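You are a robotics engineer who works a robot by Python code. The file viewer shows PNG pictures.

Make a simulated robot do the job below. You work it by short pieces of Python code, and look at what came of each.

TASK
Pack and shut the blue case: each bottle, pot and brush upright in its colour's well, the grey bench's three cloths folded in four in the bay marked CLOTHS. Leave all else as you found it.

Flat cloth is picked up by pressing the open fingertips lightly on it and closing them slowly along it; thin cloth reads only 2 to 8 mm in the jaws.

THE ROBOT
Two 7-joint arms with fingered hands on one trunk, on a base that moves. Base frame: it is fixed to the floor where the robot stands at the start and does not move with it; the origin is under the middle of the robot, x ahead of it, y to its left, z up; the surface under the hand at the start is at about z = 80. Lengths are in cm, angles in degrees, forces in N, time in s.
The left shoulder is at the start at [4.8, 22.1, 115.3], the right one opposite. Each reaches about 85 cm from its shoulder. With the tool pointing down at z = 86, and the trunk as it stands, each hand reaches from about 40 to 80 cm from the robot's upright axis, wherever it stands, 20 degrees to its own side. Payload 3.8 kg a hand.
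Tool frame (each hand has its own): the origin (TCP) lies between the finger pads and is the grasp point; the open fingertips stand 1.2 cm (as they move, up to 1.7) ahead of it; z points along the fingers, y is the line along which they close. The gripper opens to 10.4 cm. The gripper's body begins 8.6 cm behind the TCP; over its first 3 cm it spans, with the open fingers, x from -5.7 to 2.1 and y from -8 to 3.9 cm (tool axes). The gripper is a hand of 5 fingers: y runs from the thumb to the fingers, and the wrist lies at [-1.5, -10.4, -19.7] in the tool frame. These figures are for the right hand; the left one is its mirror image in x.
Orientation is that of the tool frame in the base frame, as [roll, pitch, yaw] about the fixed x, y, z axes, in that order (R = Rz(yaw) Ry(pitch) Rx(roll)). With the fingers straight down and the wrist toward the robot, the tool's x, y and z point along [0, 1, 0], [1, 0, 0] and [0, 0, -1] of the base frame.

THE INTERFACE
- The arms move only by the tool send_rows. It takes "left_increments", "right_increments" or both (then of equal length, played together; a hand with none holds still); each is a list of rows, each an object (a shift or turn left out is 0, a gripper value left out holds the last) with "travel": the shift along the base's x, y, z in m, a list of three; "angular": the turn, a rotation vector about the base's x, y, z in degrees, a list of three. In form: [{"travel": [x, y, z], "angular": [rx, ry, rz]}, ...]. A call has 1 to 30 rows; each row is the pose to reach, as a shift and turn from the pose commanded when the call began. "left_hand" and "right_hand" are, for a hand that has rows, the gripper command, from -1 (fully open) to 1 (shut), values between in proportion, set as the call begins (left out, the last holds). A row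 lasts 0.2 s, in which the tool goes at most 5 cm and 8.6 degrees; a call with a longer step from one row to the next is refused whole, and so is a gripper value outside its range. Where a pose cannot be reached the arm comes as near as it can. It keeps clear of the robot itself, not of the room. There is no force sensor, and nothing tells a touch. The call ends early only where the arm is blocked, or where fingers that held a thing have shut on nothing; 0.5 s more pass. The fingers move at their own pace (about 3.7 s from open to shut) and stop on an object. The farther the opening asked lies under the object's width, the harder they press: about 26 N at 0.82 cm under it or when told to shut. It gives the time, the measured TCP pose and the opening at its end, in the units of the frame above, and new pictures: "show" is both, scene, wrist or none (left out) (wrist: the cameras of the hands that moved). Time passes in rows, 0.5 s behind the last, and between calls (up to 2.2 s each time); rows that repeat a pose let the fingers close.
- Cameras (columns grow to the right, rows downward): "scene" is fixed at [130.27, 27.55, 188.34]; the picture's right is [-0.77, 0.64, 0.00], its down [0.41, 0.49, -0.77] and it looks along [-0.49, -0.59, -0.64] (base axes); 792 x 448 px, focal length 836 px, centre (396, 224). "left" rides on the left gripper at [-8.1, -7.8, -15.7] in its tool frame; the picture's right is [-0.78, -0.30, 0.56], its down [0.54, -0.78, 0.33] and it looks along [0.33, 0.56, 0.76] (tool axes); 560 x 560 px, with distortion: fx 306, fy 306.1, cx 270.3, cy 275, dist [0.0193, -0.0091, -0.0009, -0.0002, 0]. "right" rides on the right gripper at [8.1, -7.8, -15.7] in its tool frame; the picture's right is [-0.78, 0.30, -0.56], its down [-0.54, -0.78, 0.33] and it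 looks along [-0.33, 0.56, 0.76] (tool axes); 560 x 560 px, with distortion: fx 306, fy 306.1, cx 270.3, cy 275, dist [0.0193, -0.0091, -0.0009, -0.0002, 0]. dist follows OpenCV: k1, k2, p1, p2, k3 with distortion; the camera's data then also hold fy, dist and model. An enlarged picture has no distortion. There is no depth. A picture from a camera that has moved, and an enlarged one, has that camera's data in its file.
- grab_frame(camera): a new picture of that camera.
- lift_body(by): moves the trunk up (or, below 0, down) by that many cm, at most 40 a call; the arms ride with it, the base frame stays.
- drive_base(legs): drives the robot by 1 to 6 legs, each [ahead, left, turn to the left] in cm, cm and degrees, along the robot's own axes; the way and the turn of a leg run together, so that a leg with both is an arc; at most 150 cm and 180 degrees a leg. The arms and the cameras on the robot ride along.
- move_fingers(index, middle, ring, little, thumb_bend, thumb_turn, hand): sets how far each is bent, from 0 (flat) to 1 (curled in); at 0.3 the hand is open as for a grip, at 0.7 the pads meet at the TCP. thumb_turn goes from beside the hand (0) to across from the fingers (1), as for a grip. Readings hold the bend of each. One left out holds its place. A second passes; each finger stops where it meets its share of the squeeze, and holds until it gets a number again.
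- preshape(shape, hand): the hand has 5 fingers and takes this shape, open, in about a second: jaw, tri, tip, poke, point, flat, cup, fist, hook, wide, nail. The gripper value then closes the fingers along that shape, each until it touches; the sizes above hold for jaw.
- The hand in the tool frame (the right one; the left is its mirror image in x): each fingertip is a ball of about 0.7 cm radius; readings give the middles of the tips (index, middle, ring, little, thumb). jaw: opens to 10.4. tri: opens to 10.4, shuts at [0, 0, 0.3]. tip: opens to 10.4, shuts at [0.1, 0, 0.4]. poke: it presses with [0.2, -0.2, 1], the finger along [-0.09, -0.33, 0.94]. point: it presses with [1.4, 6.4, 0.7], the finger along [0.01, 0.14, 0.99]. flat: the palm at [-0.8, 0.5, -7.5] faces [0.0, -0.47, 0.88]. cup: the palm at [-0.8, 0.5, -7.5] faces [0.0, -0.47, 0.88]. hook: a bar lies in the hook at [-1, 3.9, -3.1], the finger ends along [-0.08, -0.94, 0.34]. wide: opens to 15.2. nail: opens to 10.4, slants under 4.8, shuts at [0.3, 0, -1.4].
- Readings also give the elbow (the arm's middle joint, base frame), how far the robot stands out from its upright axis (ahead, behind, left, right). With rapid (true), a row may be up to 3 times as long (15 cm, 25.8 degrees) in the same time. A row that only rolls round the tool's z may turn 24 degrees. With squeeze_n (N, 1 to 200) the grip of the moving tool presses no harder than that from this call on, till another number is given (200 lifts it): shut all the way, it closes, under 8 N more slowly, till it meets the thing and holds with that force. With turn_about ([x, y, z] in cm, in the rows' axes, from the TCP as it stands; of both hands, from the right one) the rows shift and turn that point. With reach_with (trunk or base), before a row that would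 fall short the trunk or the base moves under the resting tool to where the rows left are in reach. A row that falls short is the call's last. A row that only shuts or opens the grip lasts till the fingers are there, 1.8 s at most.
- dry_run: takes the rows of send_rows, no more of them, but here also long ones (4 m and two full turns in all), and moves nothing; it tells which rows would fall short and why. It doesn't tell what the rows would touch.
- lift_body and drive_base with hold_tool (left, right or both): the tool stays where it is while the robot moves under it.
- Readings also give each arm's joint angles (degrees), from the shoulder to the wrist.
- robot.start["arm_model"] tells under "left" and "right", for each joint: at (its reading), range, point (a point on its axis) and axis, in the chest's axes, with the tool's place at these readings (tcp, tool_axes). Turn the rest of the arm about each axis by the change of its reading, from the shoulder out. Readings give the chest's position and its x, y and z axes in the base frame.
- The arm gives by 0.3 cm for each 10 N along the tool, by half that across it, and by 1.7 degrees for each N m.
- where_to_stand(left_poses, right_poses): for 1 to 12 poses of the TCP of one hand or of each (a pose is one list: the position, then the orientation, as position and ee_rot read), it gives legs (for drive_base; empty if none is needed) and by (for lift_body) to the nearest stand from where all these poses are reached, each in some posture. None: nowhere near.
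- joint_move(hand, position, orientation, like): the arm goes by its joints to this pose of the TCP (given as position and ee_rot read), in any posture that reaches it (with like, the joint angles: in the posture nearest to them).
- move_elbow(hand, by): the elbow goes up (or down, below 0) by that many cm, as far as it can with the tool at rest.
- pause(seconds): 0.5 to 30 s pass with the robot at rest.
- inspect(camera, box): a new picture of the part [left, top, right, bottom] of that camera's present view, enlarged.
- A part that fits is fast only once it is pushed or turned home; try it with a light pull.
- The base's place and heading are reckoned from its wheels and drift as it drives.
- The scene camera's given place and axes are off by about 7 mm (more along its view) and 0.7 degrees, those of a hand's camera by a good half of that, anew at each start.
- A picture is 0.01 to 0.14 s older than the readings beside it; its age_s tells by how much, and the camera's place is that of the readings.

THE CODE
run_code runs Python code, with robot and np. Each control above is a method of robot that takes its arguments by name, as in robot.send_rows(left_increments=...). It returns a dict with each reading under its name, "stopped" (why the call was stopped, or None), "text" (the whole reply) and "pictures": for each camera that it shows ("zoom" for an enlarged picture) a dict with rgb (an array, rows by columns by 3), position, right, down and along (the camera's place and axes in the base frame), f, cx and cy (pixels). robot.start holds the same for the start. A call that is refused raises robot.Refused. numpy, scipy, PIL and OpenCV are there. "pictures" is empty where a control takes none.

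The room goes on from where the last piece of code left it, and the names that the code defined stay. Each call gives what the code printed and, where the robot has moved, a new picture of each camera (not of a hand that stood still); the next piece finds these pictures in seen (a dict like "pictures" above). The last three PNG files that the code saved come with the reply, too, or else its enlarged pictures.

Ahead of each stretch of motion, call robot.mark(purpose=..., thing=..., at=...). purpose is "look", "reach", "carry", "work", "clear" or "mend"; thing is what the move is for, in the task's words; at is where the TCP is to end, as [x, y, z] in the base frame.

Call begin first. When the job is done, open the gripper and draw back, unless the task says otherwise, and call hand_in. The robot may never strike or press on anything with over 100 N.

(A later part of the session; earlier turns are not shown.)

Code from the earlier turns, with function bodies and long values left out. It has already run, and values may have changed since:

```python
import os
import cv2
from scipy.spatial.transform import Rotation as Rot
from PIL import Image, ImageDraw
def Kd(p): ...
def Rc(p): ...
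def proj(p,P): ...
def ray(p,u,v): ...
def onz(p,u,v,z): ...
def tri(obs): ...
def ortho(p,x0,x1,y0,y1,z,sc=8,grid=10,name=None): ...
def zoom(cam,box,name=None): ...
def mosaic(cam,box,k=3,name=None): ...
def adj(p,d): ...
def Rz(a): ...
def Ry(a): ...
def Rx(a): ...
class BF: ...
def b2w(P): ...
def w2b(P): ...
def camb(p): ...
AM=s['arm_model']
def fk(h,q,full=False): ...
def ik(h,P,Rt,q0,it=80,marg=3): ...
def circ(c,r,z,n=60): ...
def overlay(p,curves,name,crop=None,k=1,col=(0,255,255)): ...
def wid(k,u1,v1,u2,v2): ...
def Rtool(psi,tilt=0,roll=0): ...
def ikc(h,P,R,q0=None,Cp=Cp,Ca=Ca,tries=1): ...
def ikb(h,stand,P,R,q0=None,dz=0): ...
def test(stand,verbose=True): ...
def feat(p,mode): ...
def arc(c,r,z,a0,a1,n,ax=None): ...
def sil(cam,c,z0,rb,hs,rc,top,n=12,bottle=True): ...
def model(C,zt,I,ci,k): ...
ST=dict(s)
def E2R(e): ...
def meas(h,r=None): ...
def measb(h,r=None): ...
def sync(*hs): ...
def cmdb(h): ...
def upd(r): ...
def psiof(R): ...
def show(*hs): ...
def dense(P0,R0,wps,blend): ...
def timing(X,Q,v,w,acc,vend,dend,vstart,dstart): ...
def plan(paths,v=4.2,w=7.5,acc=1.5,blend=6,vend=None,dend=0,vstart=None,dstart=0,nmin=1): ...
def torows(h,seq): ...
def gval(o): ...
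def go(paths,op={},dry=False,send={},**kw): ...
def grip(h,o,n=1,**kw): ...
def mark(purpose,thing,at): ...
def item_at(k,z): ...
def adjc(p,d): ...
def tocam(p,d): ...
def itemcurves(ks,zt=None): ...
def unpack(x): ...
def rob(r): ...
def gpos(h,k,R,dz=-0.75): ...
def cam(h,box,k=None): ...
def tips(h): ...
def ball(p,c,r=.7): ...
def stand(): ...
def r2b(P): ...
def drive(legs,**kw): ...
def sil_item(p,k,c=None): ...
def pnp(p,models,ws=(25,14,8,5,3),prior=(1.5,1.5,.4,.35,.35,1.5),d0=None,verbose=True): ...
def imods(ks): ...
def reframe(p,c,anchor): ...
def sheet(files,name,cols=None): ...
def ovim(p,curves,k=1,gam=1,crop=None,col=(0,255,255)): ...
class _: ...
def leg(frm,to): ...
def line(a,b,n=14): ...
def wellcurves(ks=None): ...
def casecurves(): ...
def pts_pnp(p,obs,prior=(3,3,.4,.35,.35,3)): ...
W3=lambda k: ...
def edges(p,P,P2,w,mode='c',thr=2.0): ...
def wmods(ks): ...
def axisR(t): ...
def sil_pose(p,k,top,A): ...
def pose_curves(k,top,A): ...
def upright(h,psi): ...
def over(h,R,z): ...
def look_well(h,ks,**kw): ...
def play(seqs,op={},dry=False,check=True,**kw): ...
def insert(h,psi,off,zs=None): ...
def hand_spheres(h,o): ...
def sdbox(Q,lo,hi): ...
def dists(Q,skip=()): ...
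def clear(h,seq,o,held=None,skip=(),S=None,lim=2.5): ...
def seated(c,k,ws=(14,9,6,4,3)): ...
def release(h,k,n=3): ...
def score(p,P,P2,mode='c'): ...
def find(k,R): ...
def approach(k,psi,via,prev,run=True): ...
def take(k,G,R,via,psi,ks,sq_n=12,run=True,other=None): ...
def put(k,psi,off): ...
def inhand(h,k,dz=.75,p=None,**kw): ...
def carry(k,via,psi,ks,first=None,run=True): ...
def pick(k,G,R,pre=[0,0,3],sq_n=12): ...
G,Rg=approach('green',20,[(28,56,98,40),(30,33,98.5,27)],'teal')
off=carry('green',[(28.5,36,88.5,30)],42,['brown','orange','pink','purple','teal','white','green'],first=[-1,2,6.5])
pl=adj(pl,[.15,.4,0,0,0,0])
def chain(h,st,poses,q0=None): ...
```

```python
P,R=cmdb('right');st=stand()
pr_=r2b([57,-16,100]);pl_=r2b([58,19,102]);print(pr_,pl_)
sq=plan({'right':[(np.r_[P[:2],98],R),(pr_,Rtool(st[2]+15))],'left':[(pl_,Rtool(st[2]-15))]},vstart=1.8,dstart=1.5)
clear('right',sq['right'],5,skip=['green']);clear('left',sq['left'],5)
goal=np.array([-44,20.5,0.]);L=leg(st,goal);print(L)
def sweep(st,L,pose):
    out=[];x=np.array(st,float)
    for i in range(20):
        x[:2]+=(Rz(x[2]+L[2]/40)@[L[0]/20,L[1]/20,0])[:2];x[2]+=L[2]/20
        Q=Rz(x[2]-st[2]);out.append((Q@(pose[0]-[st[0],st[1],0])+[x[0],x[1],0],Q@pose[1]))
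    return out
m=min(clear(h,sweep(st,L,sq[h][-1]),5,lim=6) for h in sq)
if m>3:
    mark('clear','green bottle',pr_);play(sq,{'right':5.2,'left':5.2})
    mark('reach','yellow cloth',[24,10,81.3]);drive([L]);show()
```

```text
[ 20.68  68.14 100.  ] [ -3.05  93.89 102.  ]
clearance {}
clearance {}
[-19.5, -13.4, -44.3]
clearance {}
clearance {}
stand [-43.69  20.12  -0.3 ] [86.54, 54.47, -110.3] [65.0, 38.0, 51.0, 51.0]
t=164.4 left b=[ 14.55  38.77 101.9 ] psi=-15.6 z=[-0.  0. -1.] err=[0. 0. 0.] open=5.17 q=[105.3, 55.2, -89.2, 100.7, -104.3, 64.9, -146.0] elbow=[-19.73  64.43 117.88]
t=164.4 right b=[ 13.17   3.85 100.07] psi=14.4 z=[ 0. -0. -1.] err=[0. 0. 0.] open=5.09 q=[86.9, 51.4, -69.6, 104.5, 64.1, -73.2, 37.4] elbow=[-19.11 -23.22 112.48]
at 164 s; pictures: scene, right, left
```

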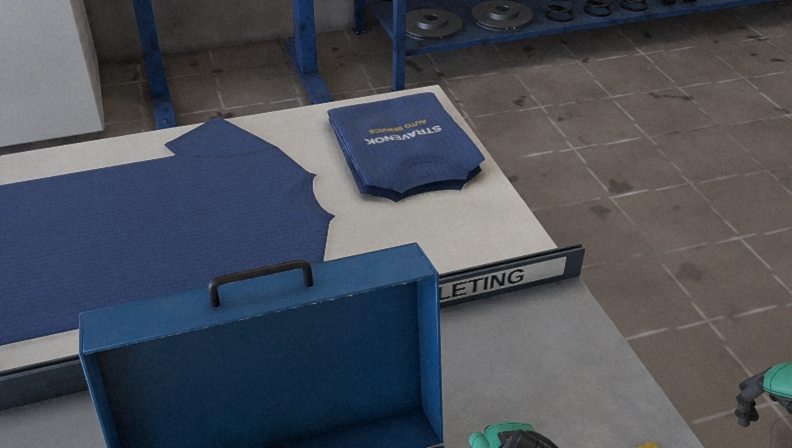

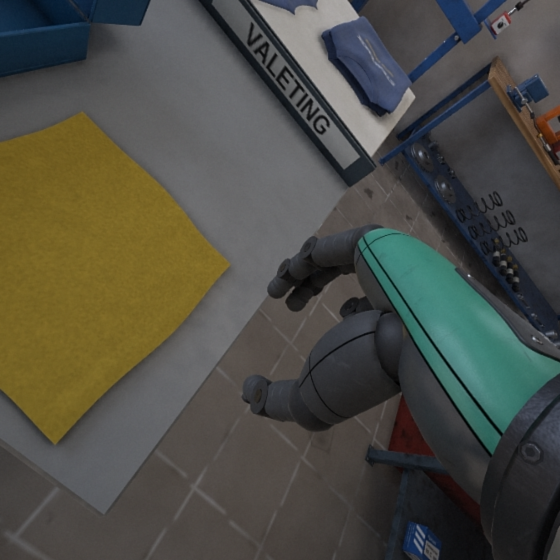

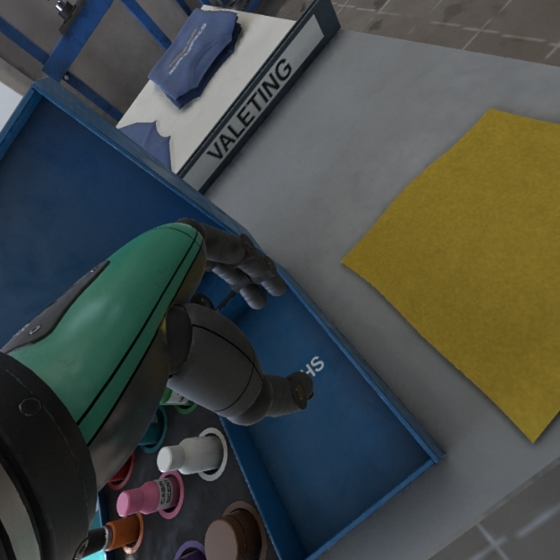

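```python
def full(h,k=2): return cam(h,[0,0,560,560],k)
def mask(p,col):
    hsv=cv2.cvtColor(cv2.GaussianBlur(p['rgb'],(0,0),1),cv2.COLOR_RGB2HSV).astype(int);H,S_,V=hsv[...,0],hsv[...,1],hsv[...,2]
    m={'yellow':(H>15)&(H<35)&(S_>110)&(V>25),'teal':(H>80)&(H<98)&(S_>60)&(V>35),'pink':((H>155)|(H<3))&(S_>55)&(V>25)}[col]
    m=cv2.morphologyEx(m.astype('u1'),cv2.MORPH_OPEN,np.ones((3,3)));n,lab,stt,_=cv2.connectedComponentsWithStats(m)
    return (lab==1+stt[1:,4].argmax()).astype('u1') if n>1 else m
def outline(p,col,z):
    c=max(cv2.findContours(mask(p,col),cv2.RETR_EXTERNAL,cv2.CHAIN_APPROX_NONE)[0],key=len)[:,0]
    return np.array([onz(p,u,v,z)[:2] for u,v in c[::2].astype(float)])
def corners(C): return {n:C[(C@d).argmax()] for n,d in dict(FL=(1,1),FR=(1,-1),NL=(-1,1),NR=(-1,-1)).items()}
pl,pr=full('left'),full('right')
for p in(pl,pr): print(corners(outline(p,'yellow',80.45)))
sheet([Image.fromarray(ortho(p,-5,45,-5,50,80.45,13,grid=5)) for p in(pl,pr)],'ov1.png')
sync()
for tl in(15,30,40):
    print(tl);go({h:[([24,Y,88],Rtool(15*sg)),([24,Y,81.3],),([17,Y,89],Rtool(15*sg,tl/2)),([9,Y,83],Rtool(15*sg,tl)),([1,Y,86],)] for h,Y,sg in(('right',9.8,1),('left',31.2,-1))},dry=True)
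```

```text
{'FL': array([28.03, 32.46]), 'FR': array([28.02,  6.6 ]), 'NL': array([ 1.83, 32.95]), 'NR': array([20.2 ,  6.22])}
{'FL': array([28.42, 33.08]), 'FR': array([28.29,  7.28]), 'NL': array([18.3 , 32.87]), 'NR': array([2.16, 7.54])}
15
dry: left hand would fall short: row 14, 15 (row 14: joint 5 at its end (1 is at the shoulder); short by 1.2 cm and 1.0 degrees; another posture of the arm reaches the last pose; with reach_with the robot looks for a place from which the rows are in reach)
left fingertips at the last pose, as now bent (base frame): [[79.1, 6.5, 86.5], [80.5, 5.5, 86.5], [84.9, 9.0, 91.2], [86.0, 8.6, 91.8], [83.5, 11.3, 84.9]]
right fingertips at the last pose, as now bent (base frame): [[62.0, 12.7, 86.4], [60.3, 12.8, 86.4], [59.2, 18.3, 91.1], [58.1, 18.7, 91.8], [61.8, 19.2, 84.8]]
30
dry: left hand would fall short: row 11, 12, 13, 14, 15 (row 11: joint 5 at its end (1 is at the shoulder); short by 2.9 cm and 5.0 degrees; another posture of the arm reaches the last pose; with reach_with the robot looks for a place from which the rows are in reach)
left fingertips at the last pose, as now bent (base frame): [[79.3, 6.7, 87.4], [80.7, 5.7, 87.4], [85.6, 10.0, 90.5], [86.8, 9.8, 91.0], [83.2, 10.9, 84.1]]
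right fingertips at the last pose, as now bent (base frame): [[62.0, 12.9, 87.3], [60.4, 13.1, 87.3], [59.3, 19.6, 90.4], [58.3, 20.1, 90.9], [61.8, 18.8, 84.0]]
40
dry: left hand would fall short: row 11, 12, 13, 14, 15, 16 (row 11: joint 5 at its end (1 is at the shoulder); short by 1.9 cm and 5.0 degrees; another posture of the arm reaches the last pose; with reach_with the robot looks for a place from which the rows are in reach)
left fingertips at the last pose, as now bent (base frame): [[79.4, 6.9, 87.9], [80.8, 5.9, 87.9], [86.1, 10.6, 89.8], [87.3, 10.4, 90.3], [83.0, 10.6, 83.7]]
right fingertips at the last pose, as now bent (base frame): [[62.1, 13.2, 87.8], [60.4, 13.3, 87.8], [59.4, 20.3, 89.7], [58.3, 20.9, 90.2], [61.7, 18.4, 83.6]]
at 164 s; pictures: scene, ov1.png
```

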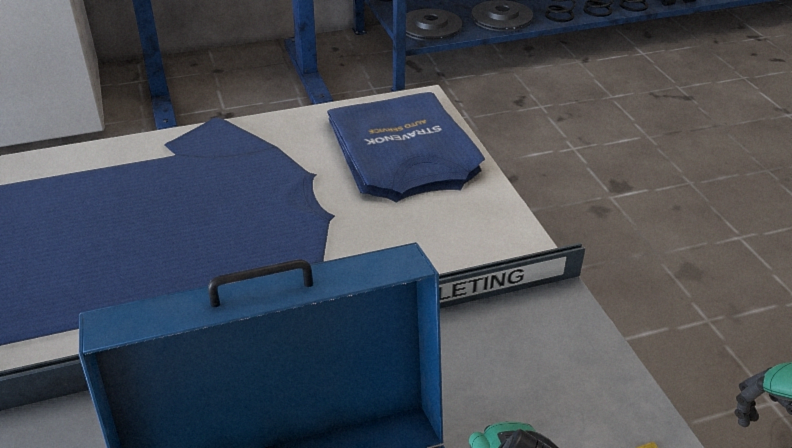

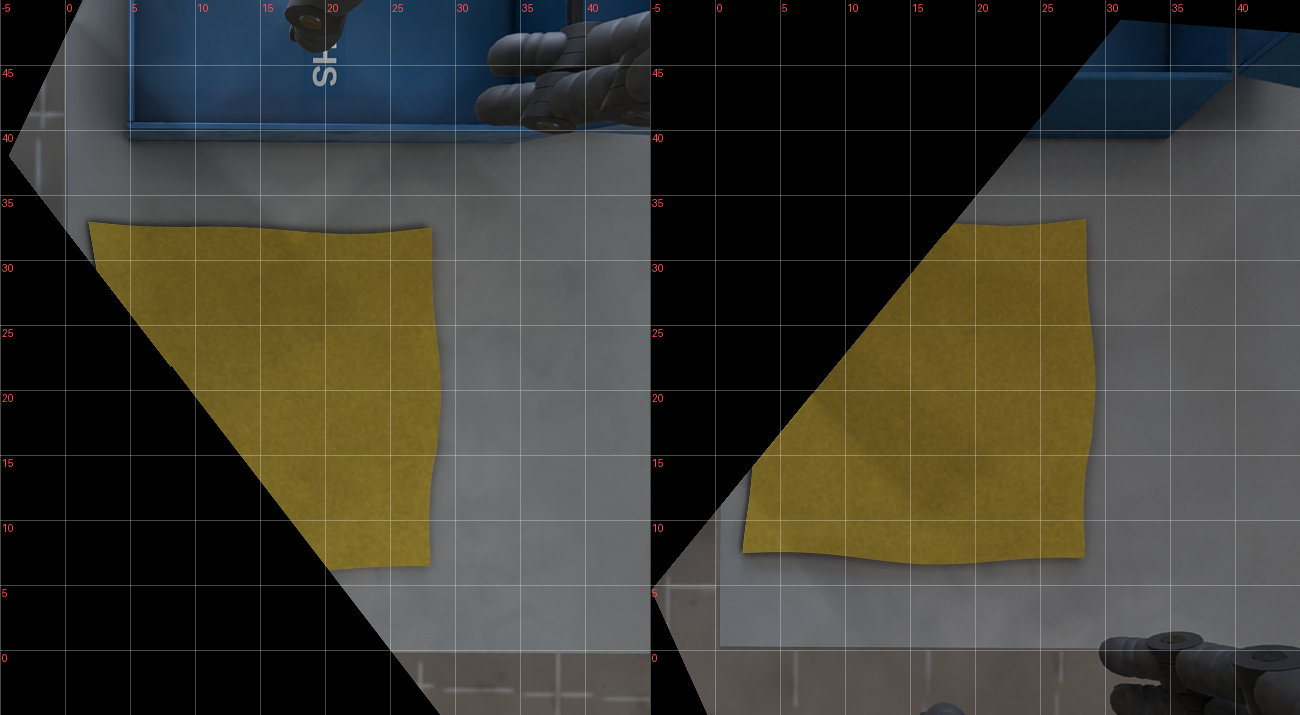

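```python
def fkb(h,q):
    Cp_=np.array(ST['chest position']);Ca_=np.array(ST['chest axes']).T;P,R=fk(h,q);return w2b(Cp_+Ca_@P),Rz(BF.a).T@Ca_@R
q0=np.array(ST['left_joint angles']);qf=q0+[0,0,0,0,180,-2*q0[5],180];print(fkb('left',q0)[0],fkb('left',qf)[0],qf)
for tgt in([23,30,93],[16,32,100]):
    q1,e=ikb('left',stand(),tgt,Rtool(-15),qf);print(q1,e)
    seq=[fkb('left',q0+(q1-q0)*t) for t in np.linspace(0,1,11)]
    for P,R in seq: print(P,R[:,2],'cam',P+R@[-8.1,-7.8,-15.7])
    clear('left',seq,5,lim=15)
```

```text
[ 14.54  38.8  101.89] [ 14.54  38.8  101.89] [105.3  55.2 -89.2 100.7  75.7 -64.9  34. ]
[ 97.    31.66 -93.35  75.57  69.26 -54.81  36.6 ] 0.011046002931073341
[ 14.54  38.8  101.89] [-0.    0.01 -1.  ] cam [  4.91  33.   117.59]
[ 13.57  29.88 103.82] [-0.14 -0.5  -0.85] cam [  7.67  31.66 122.12]
[ 13.89  23.42 108.71] [-0.17 -0.87 -0.45] cam [ 11.74  33.23 125.2 ]
[ 16.32  20.38 114.55] [-0.03 -1.    0.05] cam [ 16.12  36.6  125.02]
[ 20.67  20.74 119.  ] [ 0.27 -0.85  0.45] cam [ 19.27  39.87 121.23]
[ 25.82  23.56 120.27] [ 0.64 -0.51  0.57] cam [ 20.    41.26 115.18]
[ 30.21  27.34 117.74] [ 0.92 -0.12  0.38] cam [ 18.24  39.9  109.26]
[ 32.44  30.57 112.11] [ 0.98  0.18 -0.04] cam [ 15.14  36.17 105.61]
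[ 31.78  32.22 104.96] [ 0.8   0.3  -0.52] cam [ 12.49  31.37 105.03]
[28.35 31.93 98.11] [ 0.43  0.22 -0.88] cam [ 11.75  27.05 106.68]
[22.88 29.97 92.99] [ 0. -0. -1.] cam [ 13.24  24.19 108.69]
clearance {'lid': (8.3, 8, 2), 'case': (11.2, 10, 2)}
[103.95  44.56 -90.87  96.96  70.69 -64.29  42.79] 0.00987243820128701
[ 14.54  38.8  101.89] [-0.    0.01 -1.  ] cam [  4.91  33.   117.59]
[ 12.92  29.57 104.81] [-0.13 -0.52 -0.85] cam [  6.67  31.75 122.95]
[ 12.34  23.13 110.85] [-0.17 -0.89 -0.43] cam [  9.74  33.59 126.88]
[ 13.76  20.43 117.87] [-0.04 -0.99  0.1 ] cam [ 13.29  37.21 127.42]
[ 17.18  21.3  123.34] [ 0.25 -0.82  0.51] cam [ 15.81  40.54 124.2 ]
[ 21.6   24.54 125.36] [ 0.61 -0.47  0.64] cam [ 16.04  41.79 118.69]
[ 25.45  28.52 123.34] [ 0.9  -0.08  0.42] cam [ 13.77  40.27 113.4 ]
[ 27.23  31.75 118.04] [ 0.98  0.19 -0.03] cam [ 10.1   36.6  110.56]
[ 26.12  33.38 111.19] [ 0.81  0.28 -0.52] cam [  6.85  32.2  110.84]
[ 22.11  33.29 104.68] [ 0.44  0.19 -0.88] cam [  5.47  28.49 113.22]
[15.89 31.98 99.99] [-0. -0. -1.] cam [  6.25  26.2  115.7 ]
clearance {'lid': (13.8, 8, 1)}
at 164 s; pictures: none, as the robot has not moved
```

```python
def jmove(h,P,R,like):
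    r=upd(robot.joint_move(hand=h,position=[float(x) for x in b2w(P)],orientation=[float(x) for x in Rot.from_matrix(Rz(BF.a)@R).as_euler('xyz',degrees=True)],like=[float(x) for x in like]));sync(h);show(h);return r
q1,e=ikb('left',stand(),[16,31.5,99],Rtool(-15),qf)
mark('reach','yellow cloth',[24,31,81.3])
try: r=jmove('left',[16,31.5,99],Rtool(-15),q1);print(r['text'][:300])
except robot.Refused as ex: print('refused',ex)
```

```text
t=168.6 left b=[16.03 31.45 98.91] psi=-14.7 z=[ 0. -0. -1.] err=[0. 0. 0.] open=5.17 q=[99.9, 43.8, -87.5, 97.0, 67.4, -65.3, 43.6] elbow=[-15.64  60.19 116.41]
time_s: 168.6
left_position: [76.77, -5.52, 98.91]
left_ee_rot: [179.8, 0.0, -34.7]
left_opening: 5.17
left_shape: tri
left_bend: [0.49, 0.5, 0.95, 0.96, 0.51, 1.0]
left_fingertips: [[-0.82, 3.31, 0.43], [0.85, 3.34, 0.39], [2.47, -0.71, -5.42], [3.62, -0.73, -6.16], [0.04, -3.39, 0.36]]
left_joint
at 169 s; pictures: scene, left
```

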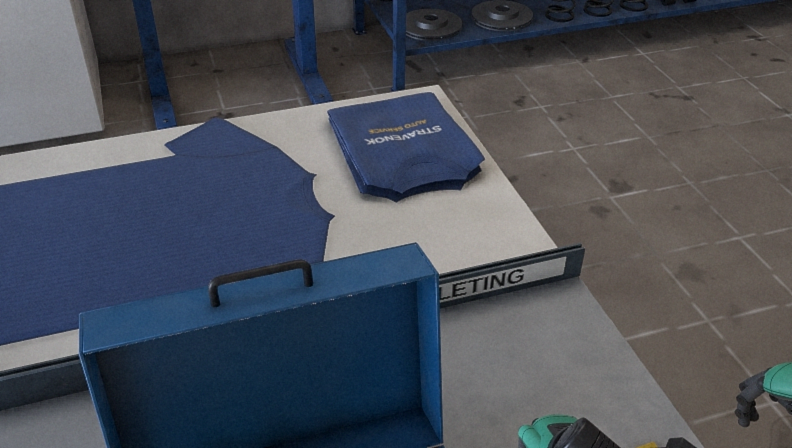

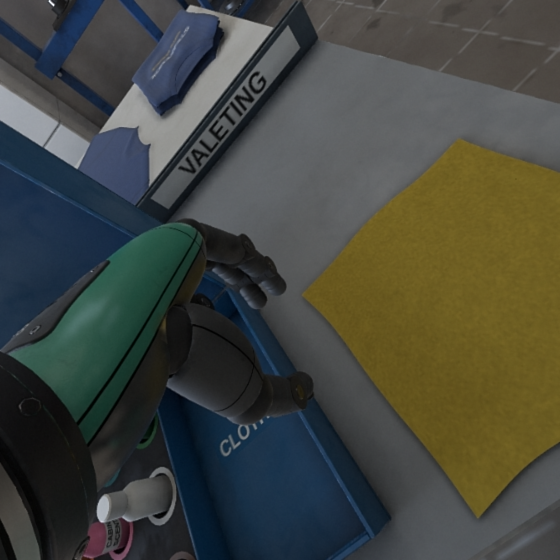

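```python
pl=full('left');cl_=corners(outline(pl,'yellow',80.45));print(cl_)
PS={'right':17,'left':-17}
T1={'right':np.array([28.25-4.1,7.1+2.3,0]),'left':np.array([cl_['FL'][0]-4.1,cl_['FL'][1]-.3-2.3,0])}
go({h:[(T1[h]+[0,0,84],Rtool(PS[h])),(T1[h]+[0,0,81.2],),(T1[h]+[-7,0,89],Rtool(PS[h],15)),(T1[h]+[-15,0,83],Rtool(PS[h],40)),(T1[h]+[-23,0,85],)] for h in T1},dry=True)
mark('reach','yellow cloth',T1['right']+[0,0,81.2])
go({h:[(T1[h]+[0,0,88],Rtool(PS[h])),(T1[h]+[0,0,83.5],)] for h in T1},{'right':5.6,'left':5.6});show()
def near(h,k=3): return cam(h,[60,170,360,470] if h=='right' else [180,170,480,470],k)
def tipmarks(h,z=80.45): return [circ(t[:2],.7,z,20) for t in tips(h)[[0,1,4]]]
pl,pr=near('left'),near('right')
for p in(pl,pr): print(corners(outline(p,'yellow',80.45)))
print(tips('left')[[0,1,4]],tips('right')[[0,1,4]])
sheet([ovim(pl,tipmarks('left'),k=.7,gam=.7),ovim(pr,tipmarks('right'),k=.7,gam=.7)],'ov1.png')
```

```text
{'FL': array([28.58, 31.96]), 'FR': array([28.58,  5.79]), 'NL': array([ 2.12, 32.61]), 'NR': array([17.71,  5.23])}
dry: every row is in reach
left fingertips at the last pose, as now bent (base frame): [[77.5, 7.1, 86.9], [78.9, 6.1, 86.9], [84.3, 10.6, 88.9], [85.4, 10.3, 89.3], [81.3, 10.8, 82.7]]
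right fingertips at the last pose, as now bent (base frame): [[61.7, 13.2, 86.8], [60.0, 13.3, 86.8], [58.8, 20.2, 88.7], [57.7, 20.8, 89.2], [61.2, 18.4, 82.6]]
t=171.1 left b=[24.48 29.38 83.53] psi=-17.0 z=[-0. -0. -1.] err=[ 0.02 -0.    0.03] open=5.59 q=[85.8, 25.9, -91.1, 64.3, 64.4, -46.4, 31.5] elbow=[-11.75  52.13 109.5 ]
t=171.1 right b=[24.18  9.37 83.51] psi=16.7 z=[ 0.  0. -1.] err=[-0.04 -0.02  0.01] open=5.47 q=[77.8, 26.4, -77.3, 65.4, 56.8, -51.5, 26.5] elbow=[-13.2  -12.56 106.6 ]
{'FL': array([28.73, 32.29]), 'FR': array([29.37, 16.35]), 'NL': array([17.23, 32.16]), 'NR': array([23.81, 13.74])}
{'FL': array([29.04, 22.37]), 'FR': array([28.34,  7.18]), 'NL': array([22.91, 25.27]), 'NR': array([16.97,  6.64])}
[[27.59 27.66 83.08]
 [28.09 29.2  83.13]
 [21.02 30.41 83.22]] [[27.22 11.34 83.09]
 [27.76  9.48 83.03]
 [20.72  8.32 83.29]]
at 171 s; pictures: scene, right, left, ov1.png
```

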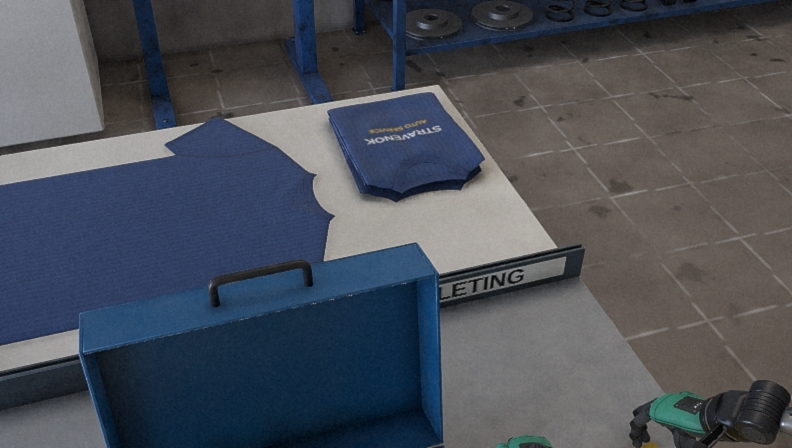

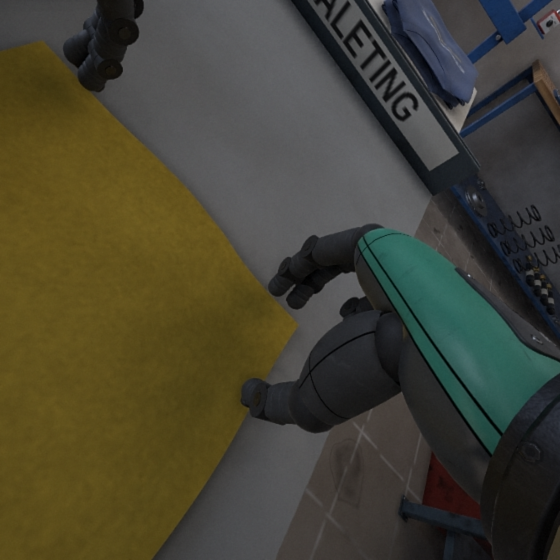

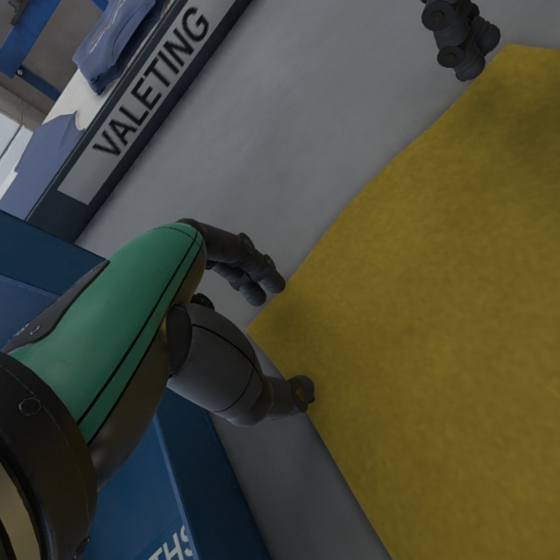

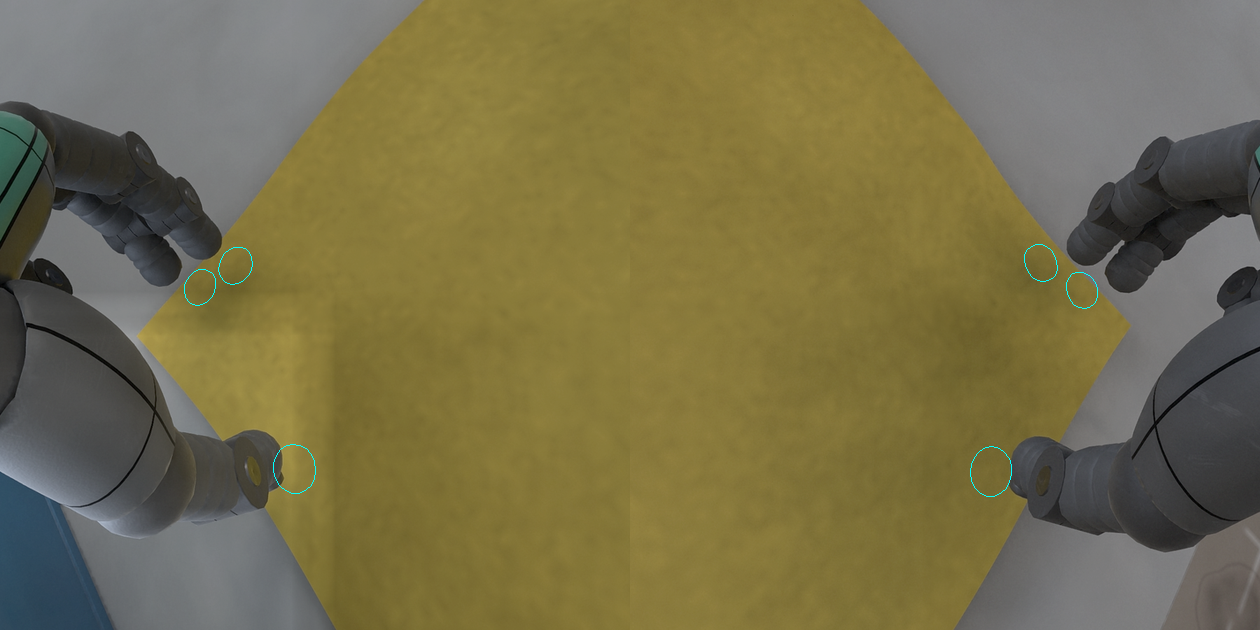

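```python
T1['right']+=[.15,0,0];T1['left']+=[.3,.3,0]
mark('work','yellow cloth',T1['right']+[0,0,81.1])
go({h:[(T1[h]+[0,0,81.1],)] for h in T1},v=.8);show();print(tips('left')[[0,1,4]],tips('right')[[0,1,4]])
```

```text
t=172.4 left b=[24.77 29.55 81.84] psi=-17.2 z=[ 0.01 -0.01 -1.  ] err=[-0.1   0.04  0.74] open=5.59 q=[83.7, 24.5, -90.8, 61.0, 64.2, -44.0, 29.8] elbow=[-11.8   51.47 108.59]
t=172.4 right b=[24.24  9.39 81.56] psi=16.7 z=[ 0.01  0.   -1.  ] err=[0.01 0.06 0.46] open=5.51 q=[76.0, 25.1, -77.5, 62.7, 55.8, -48.9, 25.9] elbow=[-13.2  -11.94 105.71]
[[27.83 27.76 81.5 ]
 [28.33 29.45 81.44]
 [21.32 30.6  81.5 ]] [[27.43 11.18 81.15]
 [27.79  9.49 81.27]
 [20.77  8.34 81.32]]
at 172 s; pictures: scene, right, left
```

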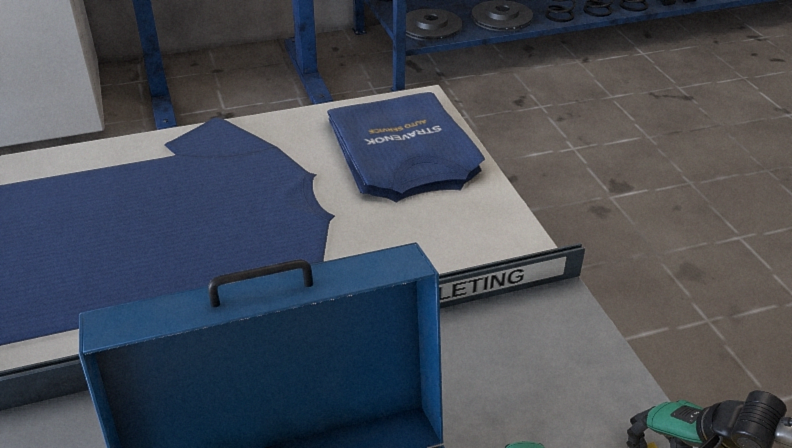

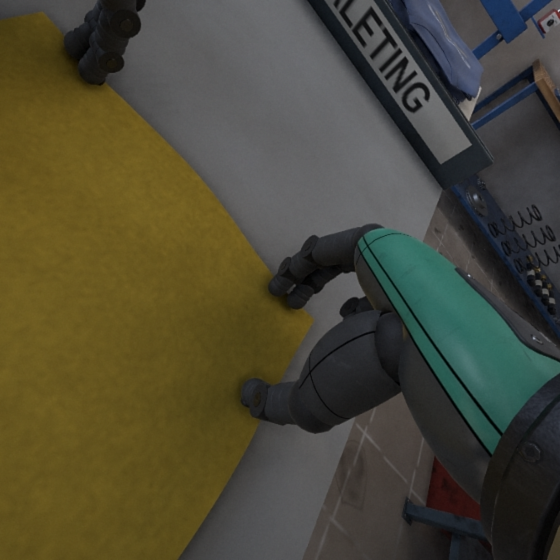

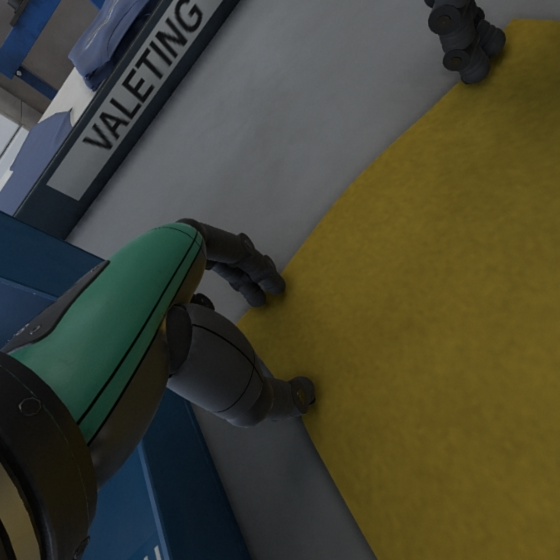

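```python
ZC={'left':81.68,'right':81.42}
r=play({h:[(T1[h]+[0,0,ZC[h]],cmdb(h)[1])]*12 for h in T1},{'left':0,'right':0},squeeze_n=15);show();print(ST['left_fingertips'],ST['right_fingertips'])
pl,pr=near('left'),near('right')
sheet([ovim(pl,[],k=.8,gam=.7),ovim(pr,[],k=.8,gam=.7)],'ov1.png')
```

```text
t=175.3 left b=[24.74 29.45 81.97] psi=-17.2 z=[-0. -0. -1.] err=[-0.18  0.11  0.29] open=0.0 q=[84.9, 24.6, -92.4, 61.4, 65.5, -43.9, 30.2] elbow=[-11.72  51.5  109.09]
t=175.3 right b=[24.31  9.57 81.75] psi=16.8 z=[ 0.  0. -1.] err=[ 0.15 -0.07  0.33] open=0.0 q=[76.2, 25.0, -77.4, 62.8, 56.0, -49.2, 25.8] elbow=[-13.24 -11.92 105.79]
[[-0.56, 0.36, 0.47], [0.74, 0.2, 0.51], [2.48, -0.72, -6.02], [3.64, -0.64, -6.57], [0.07, -1.15, 0.35]] [[0.98, 0.52, 0.51], [-0.78, 0.64, 0.52], [-2.49, -0.66, -5.69], [-3.63, -0.7, -6.29], [0.1, -1.32, 0.47]]
at 176 s; pictures: scene, right, left, ov1.png
```

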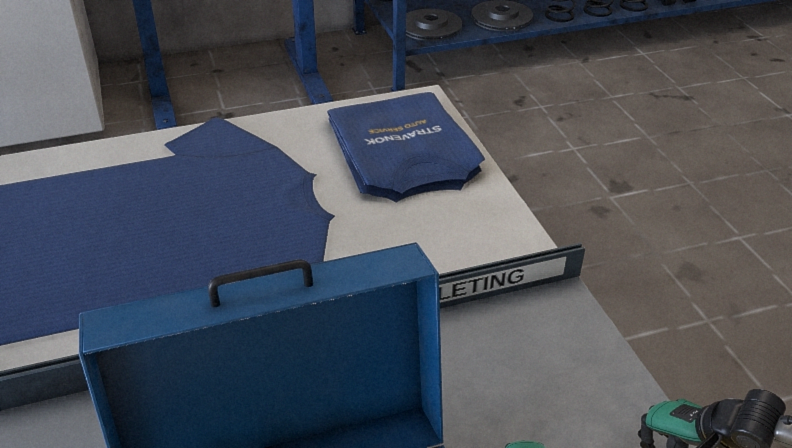

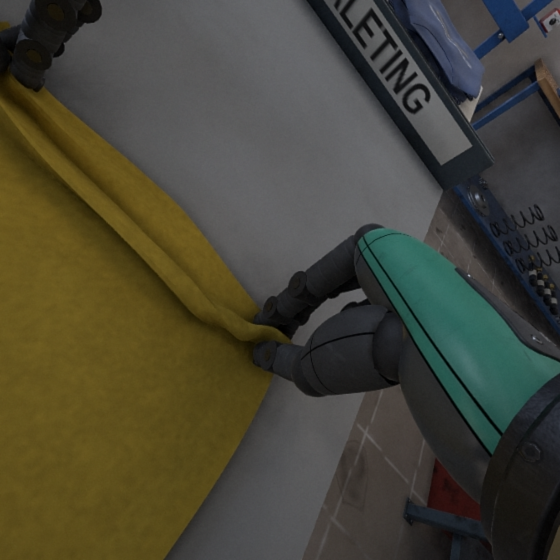

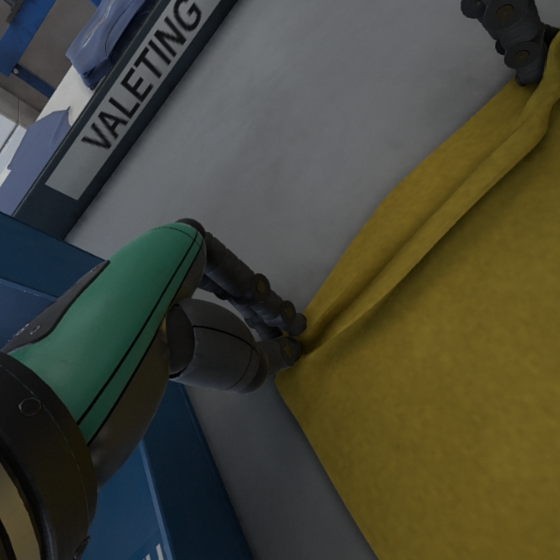

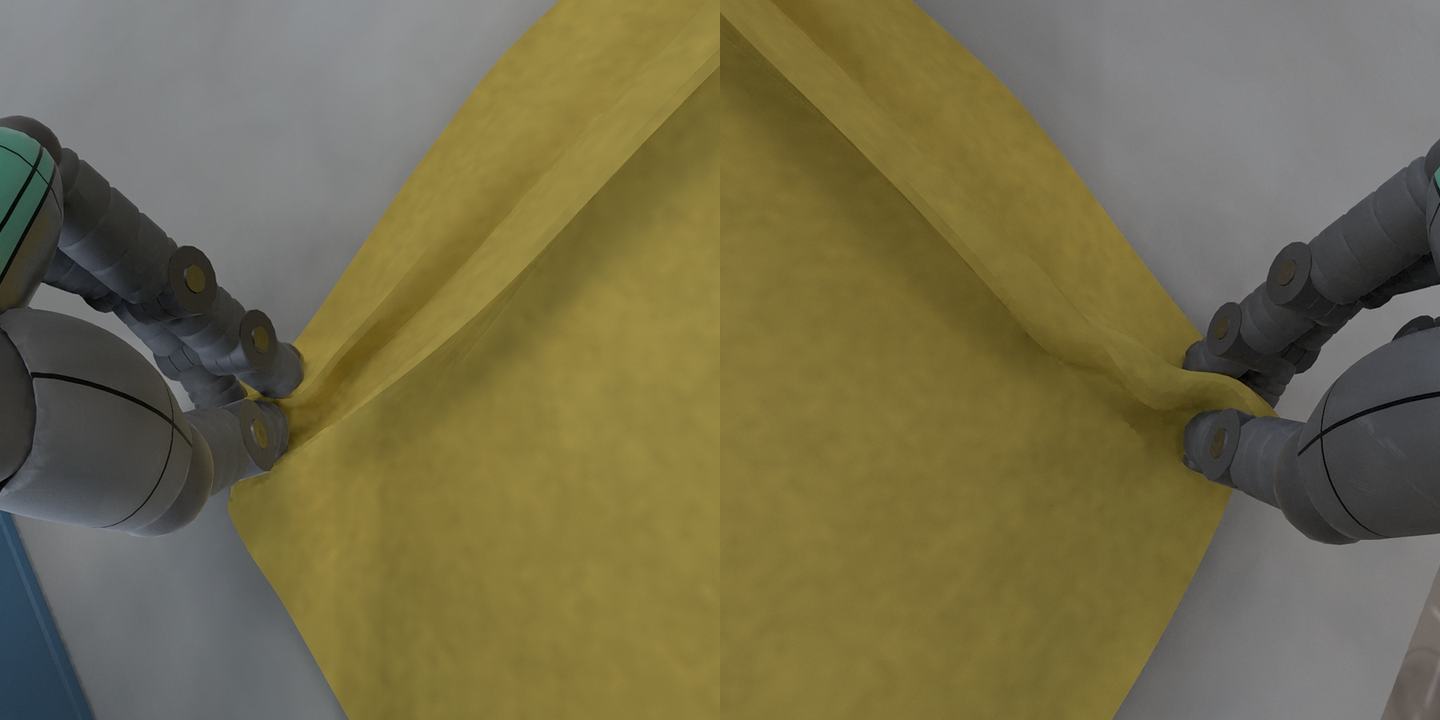

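```python
sheet([ovim(cam('left',[240,290,340,390]),[],gam=.55),ovim(cam('right',[0,10,110,120]),[],gam=.55),ovim(cam('right',[210,290,310,390]),[],gam=.55),ovim(cam('left',[460,0,560,130]),[],gam=.55)],'ov1.png',2)
```

```text
at 176 s; pictures: ov1.png
```

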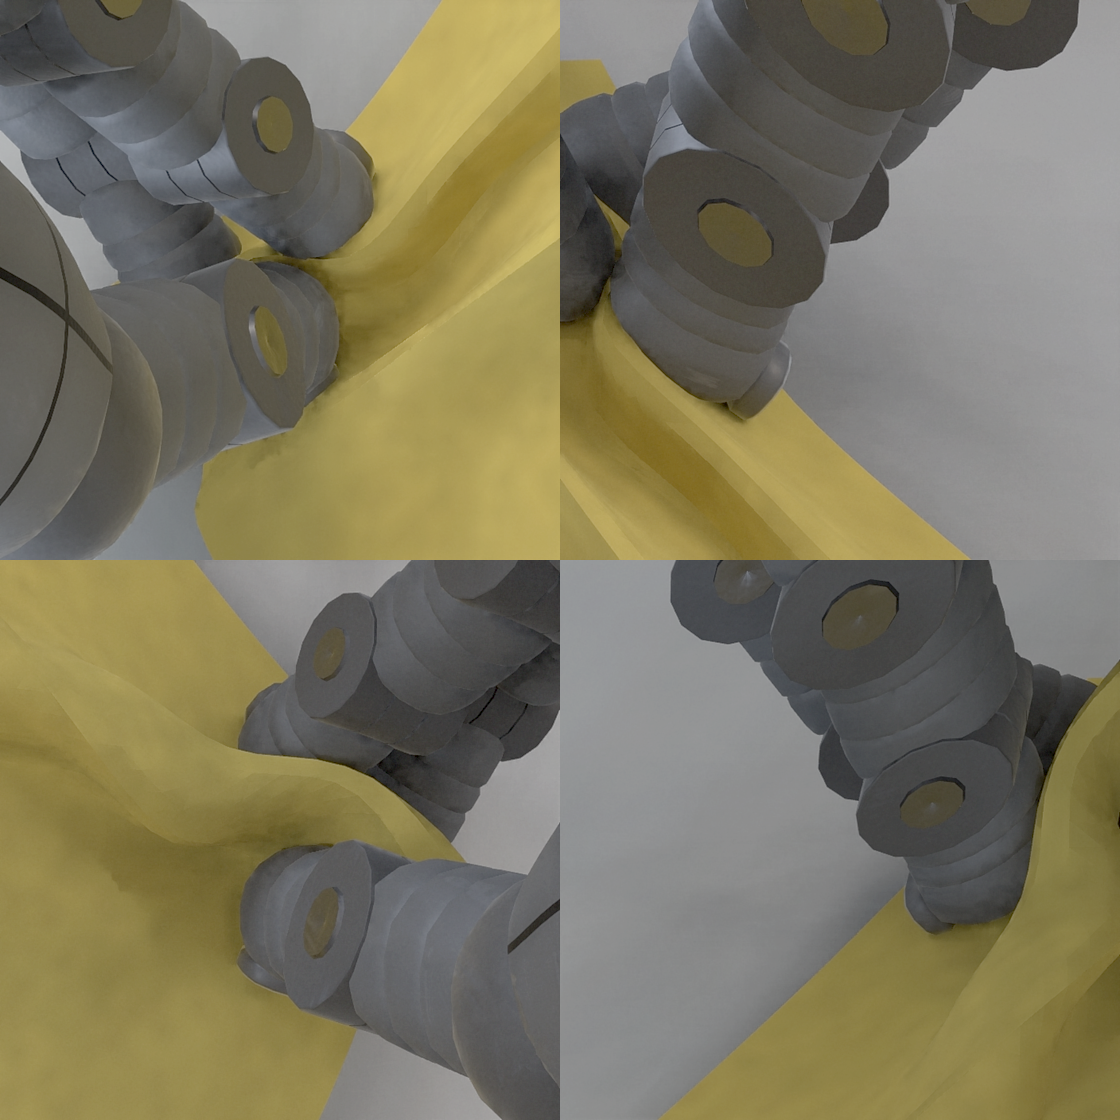

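```python
mark('work','yellow cloth',[9,9.4,83])
go({h:[(T1[h]+[-1,0,86],Rtool(PS[h],5))] for h in T1},v=1.2);show();print(ST['left_fingertips'],ST['right_fingertips'])
```

```text
t=177.1 left b=[23.73 29.6  86.13] psi=-17.3 z=[ 0.08 -0.02 -1.  ] err=[-0.04  0.07  0.13] open=0.0 q=[87.2, 31.5, -91.4, 74.1, 58.6, -45.1, 38.2] elbow=[-12.72  54.85 110.5 ]
t=177.1 right b=[23.29  9.44 85.99] psi=16.9 z=[ 0.08  0.03 -1.  ] err=[ 0.04 -0.01 -0.01] open=0.0 q=[76.8, 31.6, -75.6, 75.2, 51.5, -51.1, 32.1] elbow=[-14.34 -15.01 106.59]
[[-1.01, 0.2, 0.45], [0.77, 0.15, 0.46], [2.49, -0.36, -6.6], [3.7, -0.59, -7.01], [-0.02, -0.99, 0.36]] [[0.9, 0.56, 0.5], [-0.7, 0.61, 0.49], [-2.48, -0.37, -6.64], [-3.66, -0.62, -7.04], [0.08, -1.2, 0.4]]
at 177 s; pictures: scene, right, left
```

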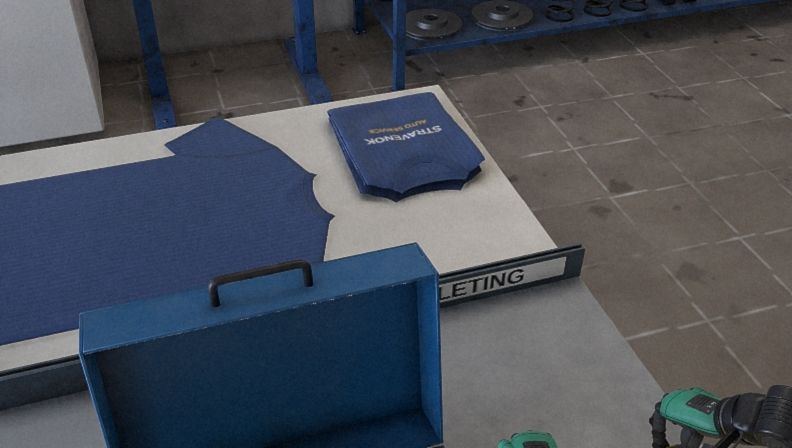

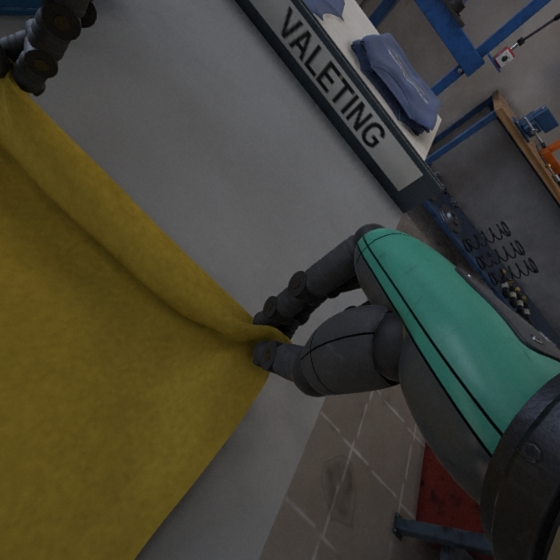

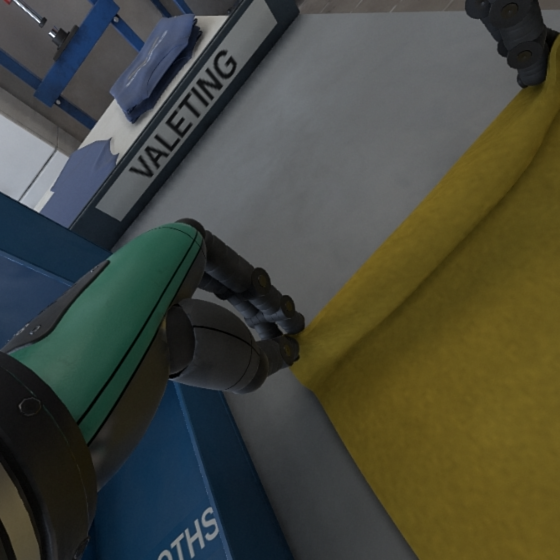

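```python
go({'right':[([20.5,9.5,89.3],Rtool(17,10)),([14.5,9.6,88.5],Rtool(17,22))],'left':[([20.5,29.7,91],Rtool(-17,10)),([12.5,29.9,90],Rtool(-17,22))]},v=1.6);show()
pl,pr=full('left'),full('right')
sheet([Image.fromarray(ortho(p,-5,35,0,42,80.45,14,grid=5)) for p in(pl,pr)],'ov1.png')
```

```text
t=179.6 left b=[12.44 29.86 90.2 ] psi=-17.3 z=[ 0.35 -0.11 -0.93] err=[-0.02  0.07  0.2 ] open=0.0 q=[79.7, 54.7, -88.8, 117.2, 19.9, -49.6, 71.1] elbow=[-20.3   64.25 109.5 ]
t=179.6 right b=[14.4   9.7  88.55] psi=16.7 z=[ 0.35  0.11 -0.93] err=[0.12 0.06 0.05] open=0.0 q=[64.6, 50.6, -72.9, 111.3, 19.9, -48.6, 60.1] elbow=[-21.48 -22.92 104.8 ]
at 180 s; pictures: scene, right, left, ov1.png
```

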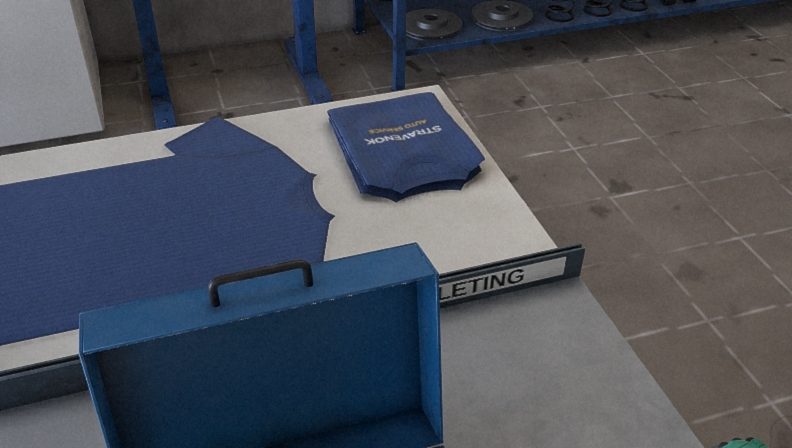

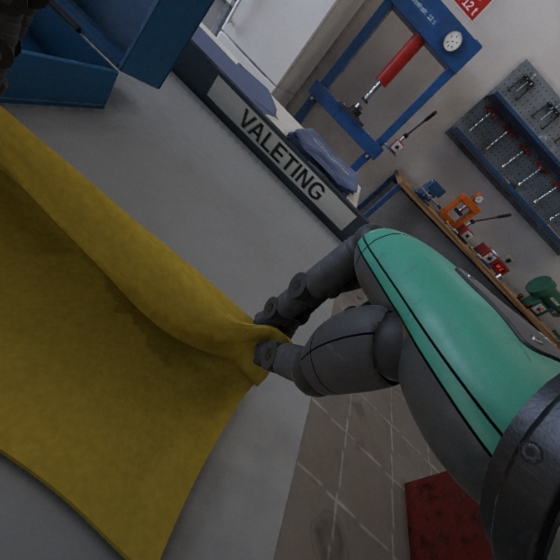

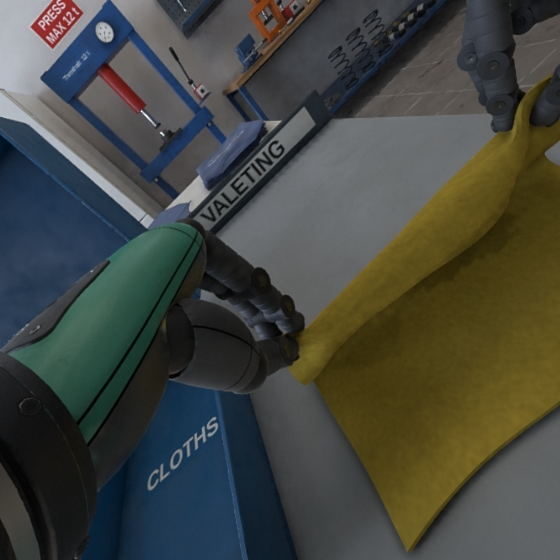

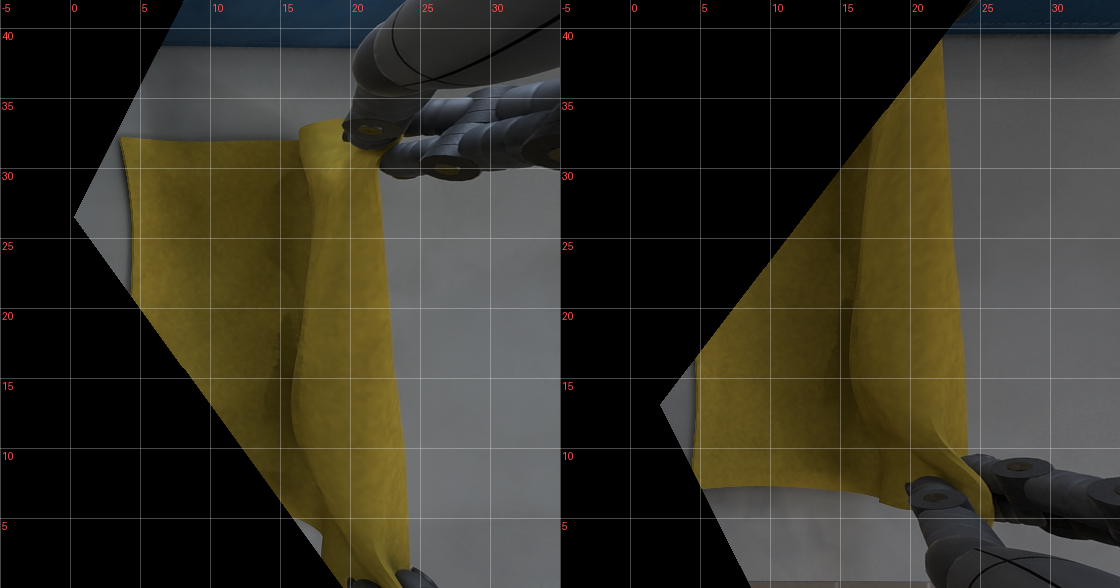

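```python
go({'right':[([12.6,9.6,84.6],Rtool(17,33)),([9.6,9.5,83.6],Rtool(17,40))],'left':[([10,29.9,85.2],Rtool(-17,33)),([6.2,30,83.8],Rtool(-17,40))]},v=1.2,w=3);show()
pl,pr=full('left'),full('right')
sheet([Image.fromarray(ortho(p,-5,30,0,42,81,14,grid=5)) for p in(pl,pr)],'ov1.png')
```

```text
t=181.8 left b=[ 6.12 29.94 84.02] psi=-17.1 z=[ 0.61 -0.19 -0.77] err=[-0.02  0.1   0.22] open=0.0 q=[55.5, 59.4, -89.6, 123.5, -35.4, -51.5, 101.2] elbow=[-25.74  65.76 103.71]
t=181.8 right b=[ 9.49  9.63 83.64] psi=17.2 z=[ 0.61  0.19 -0.77] err=[0.16 0.06 0.04] open=0.0 q=[39.1, 54.3, -67.4, 116.8, -31.9, -40.8, 89.8] elbow=[-28.26 -24.1   99.51]
at 182 s; pictures: scene, right, left, ov1.png
```

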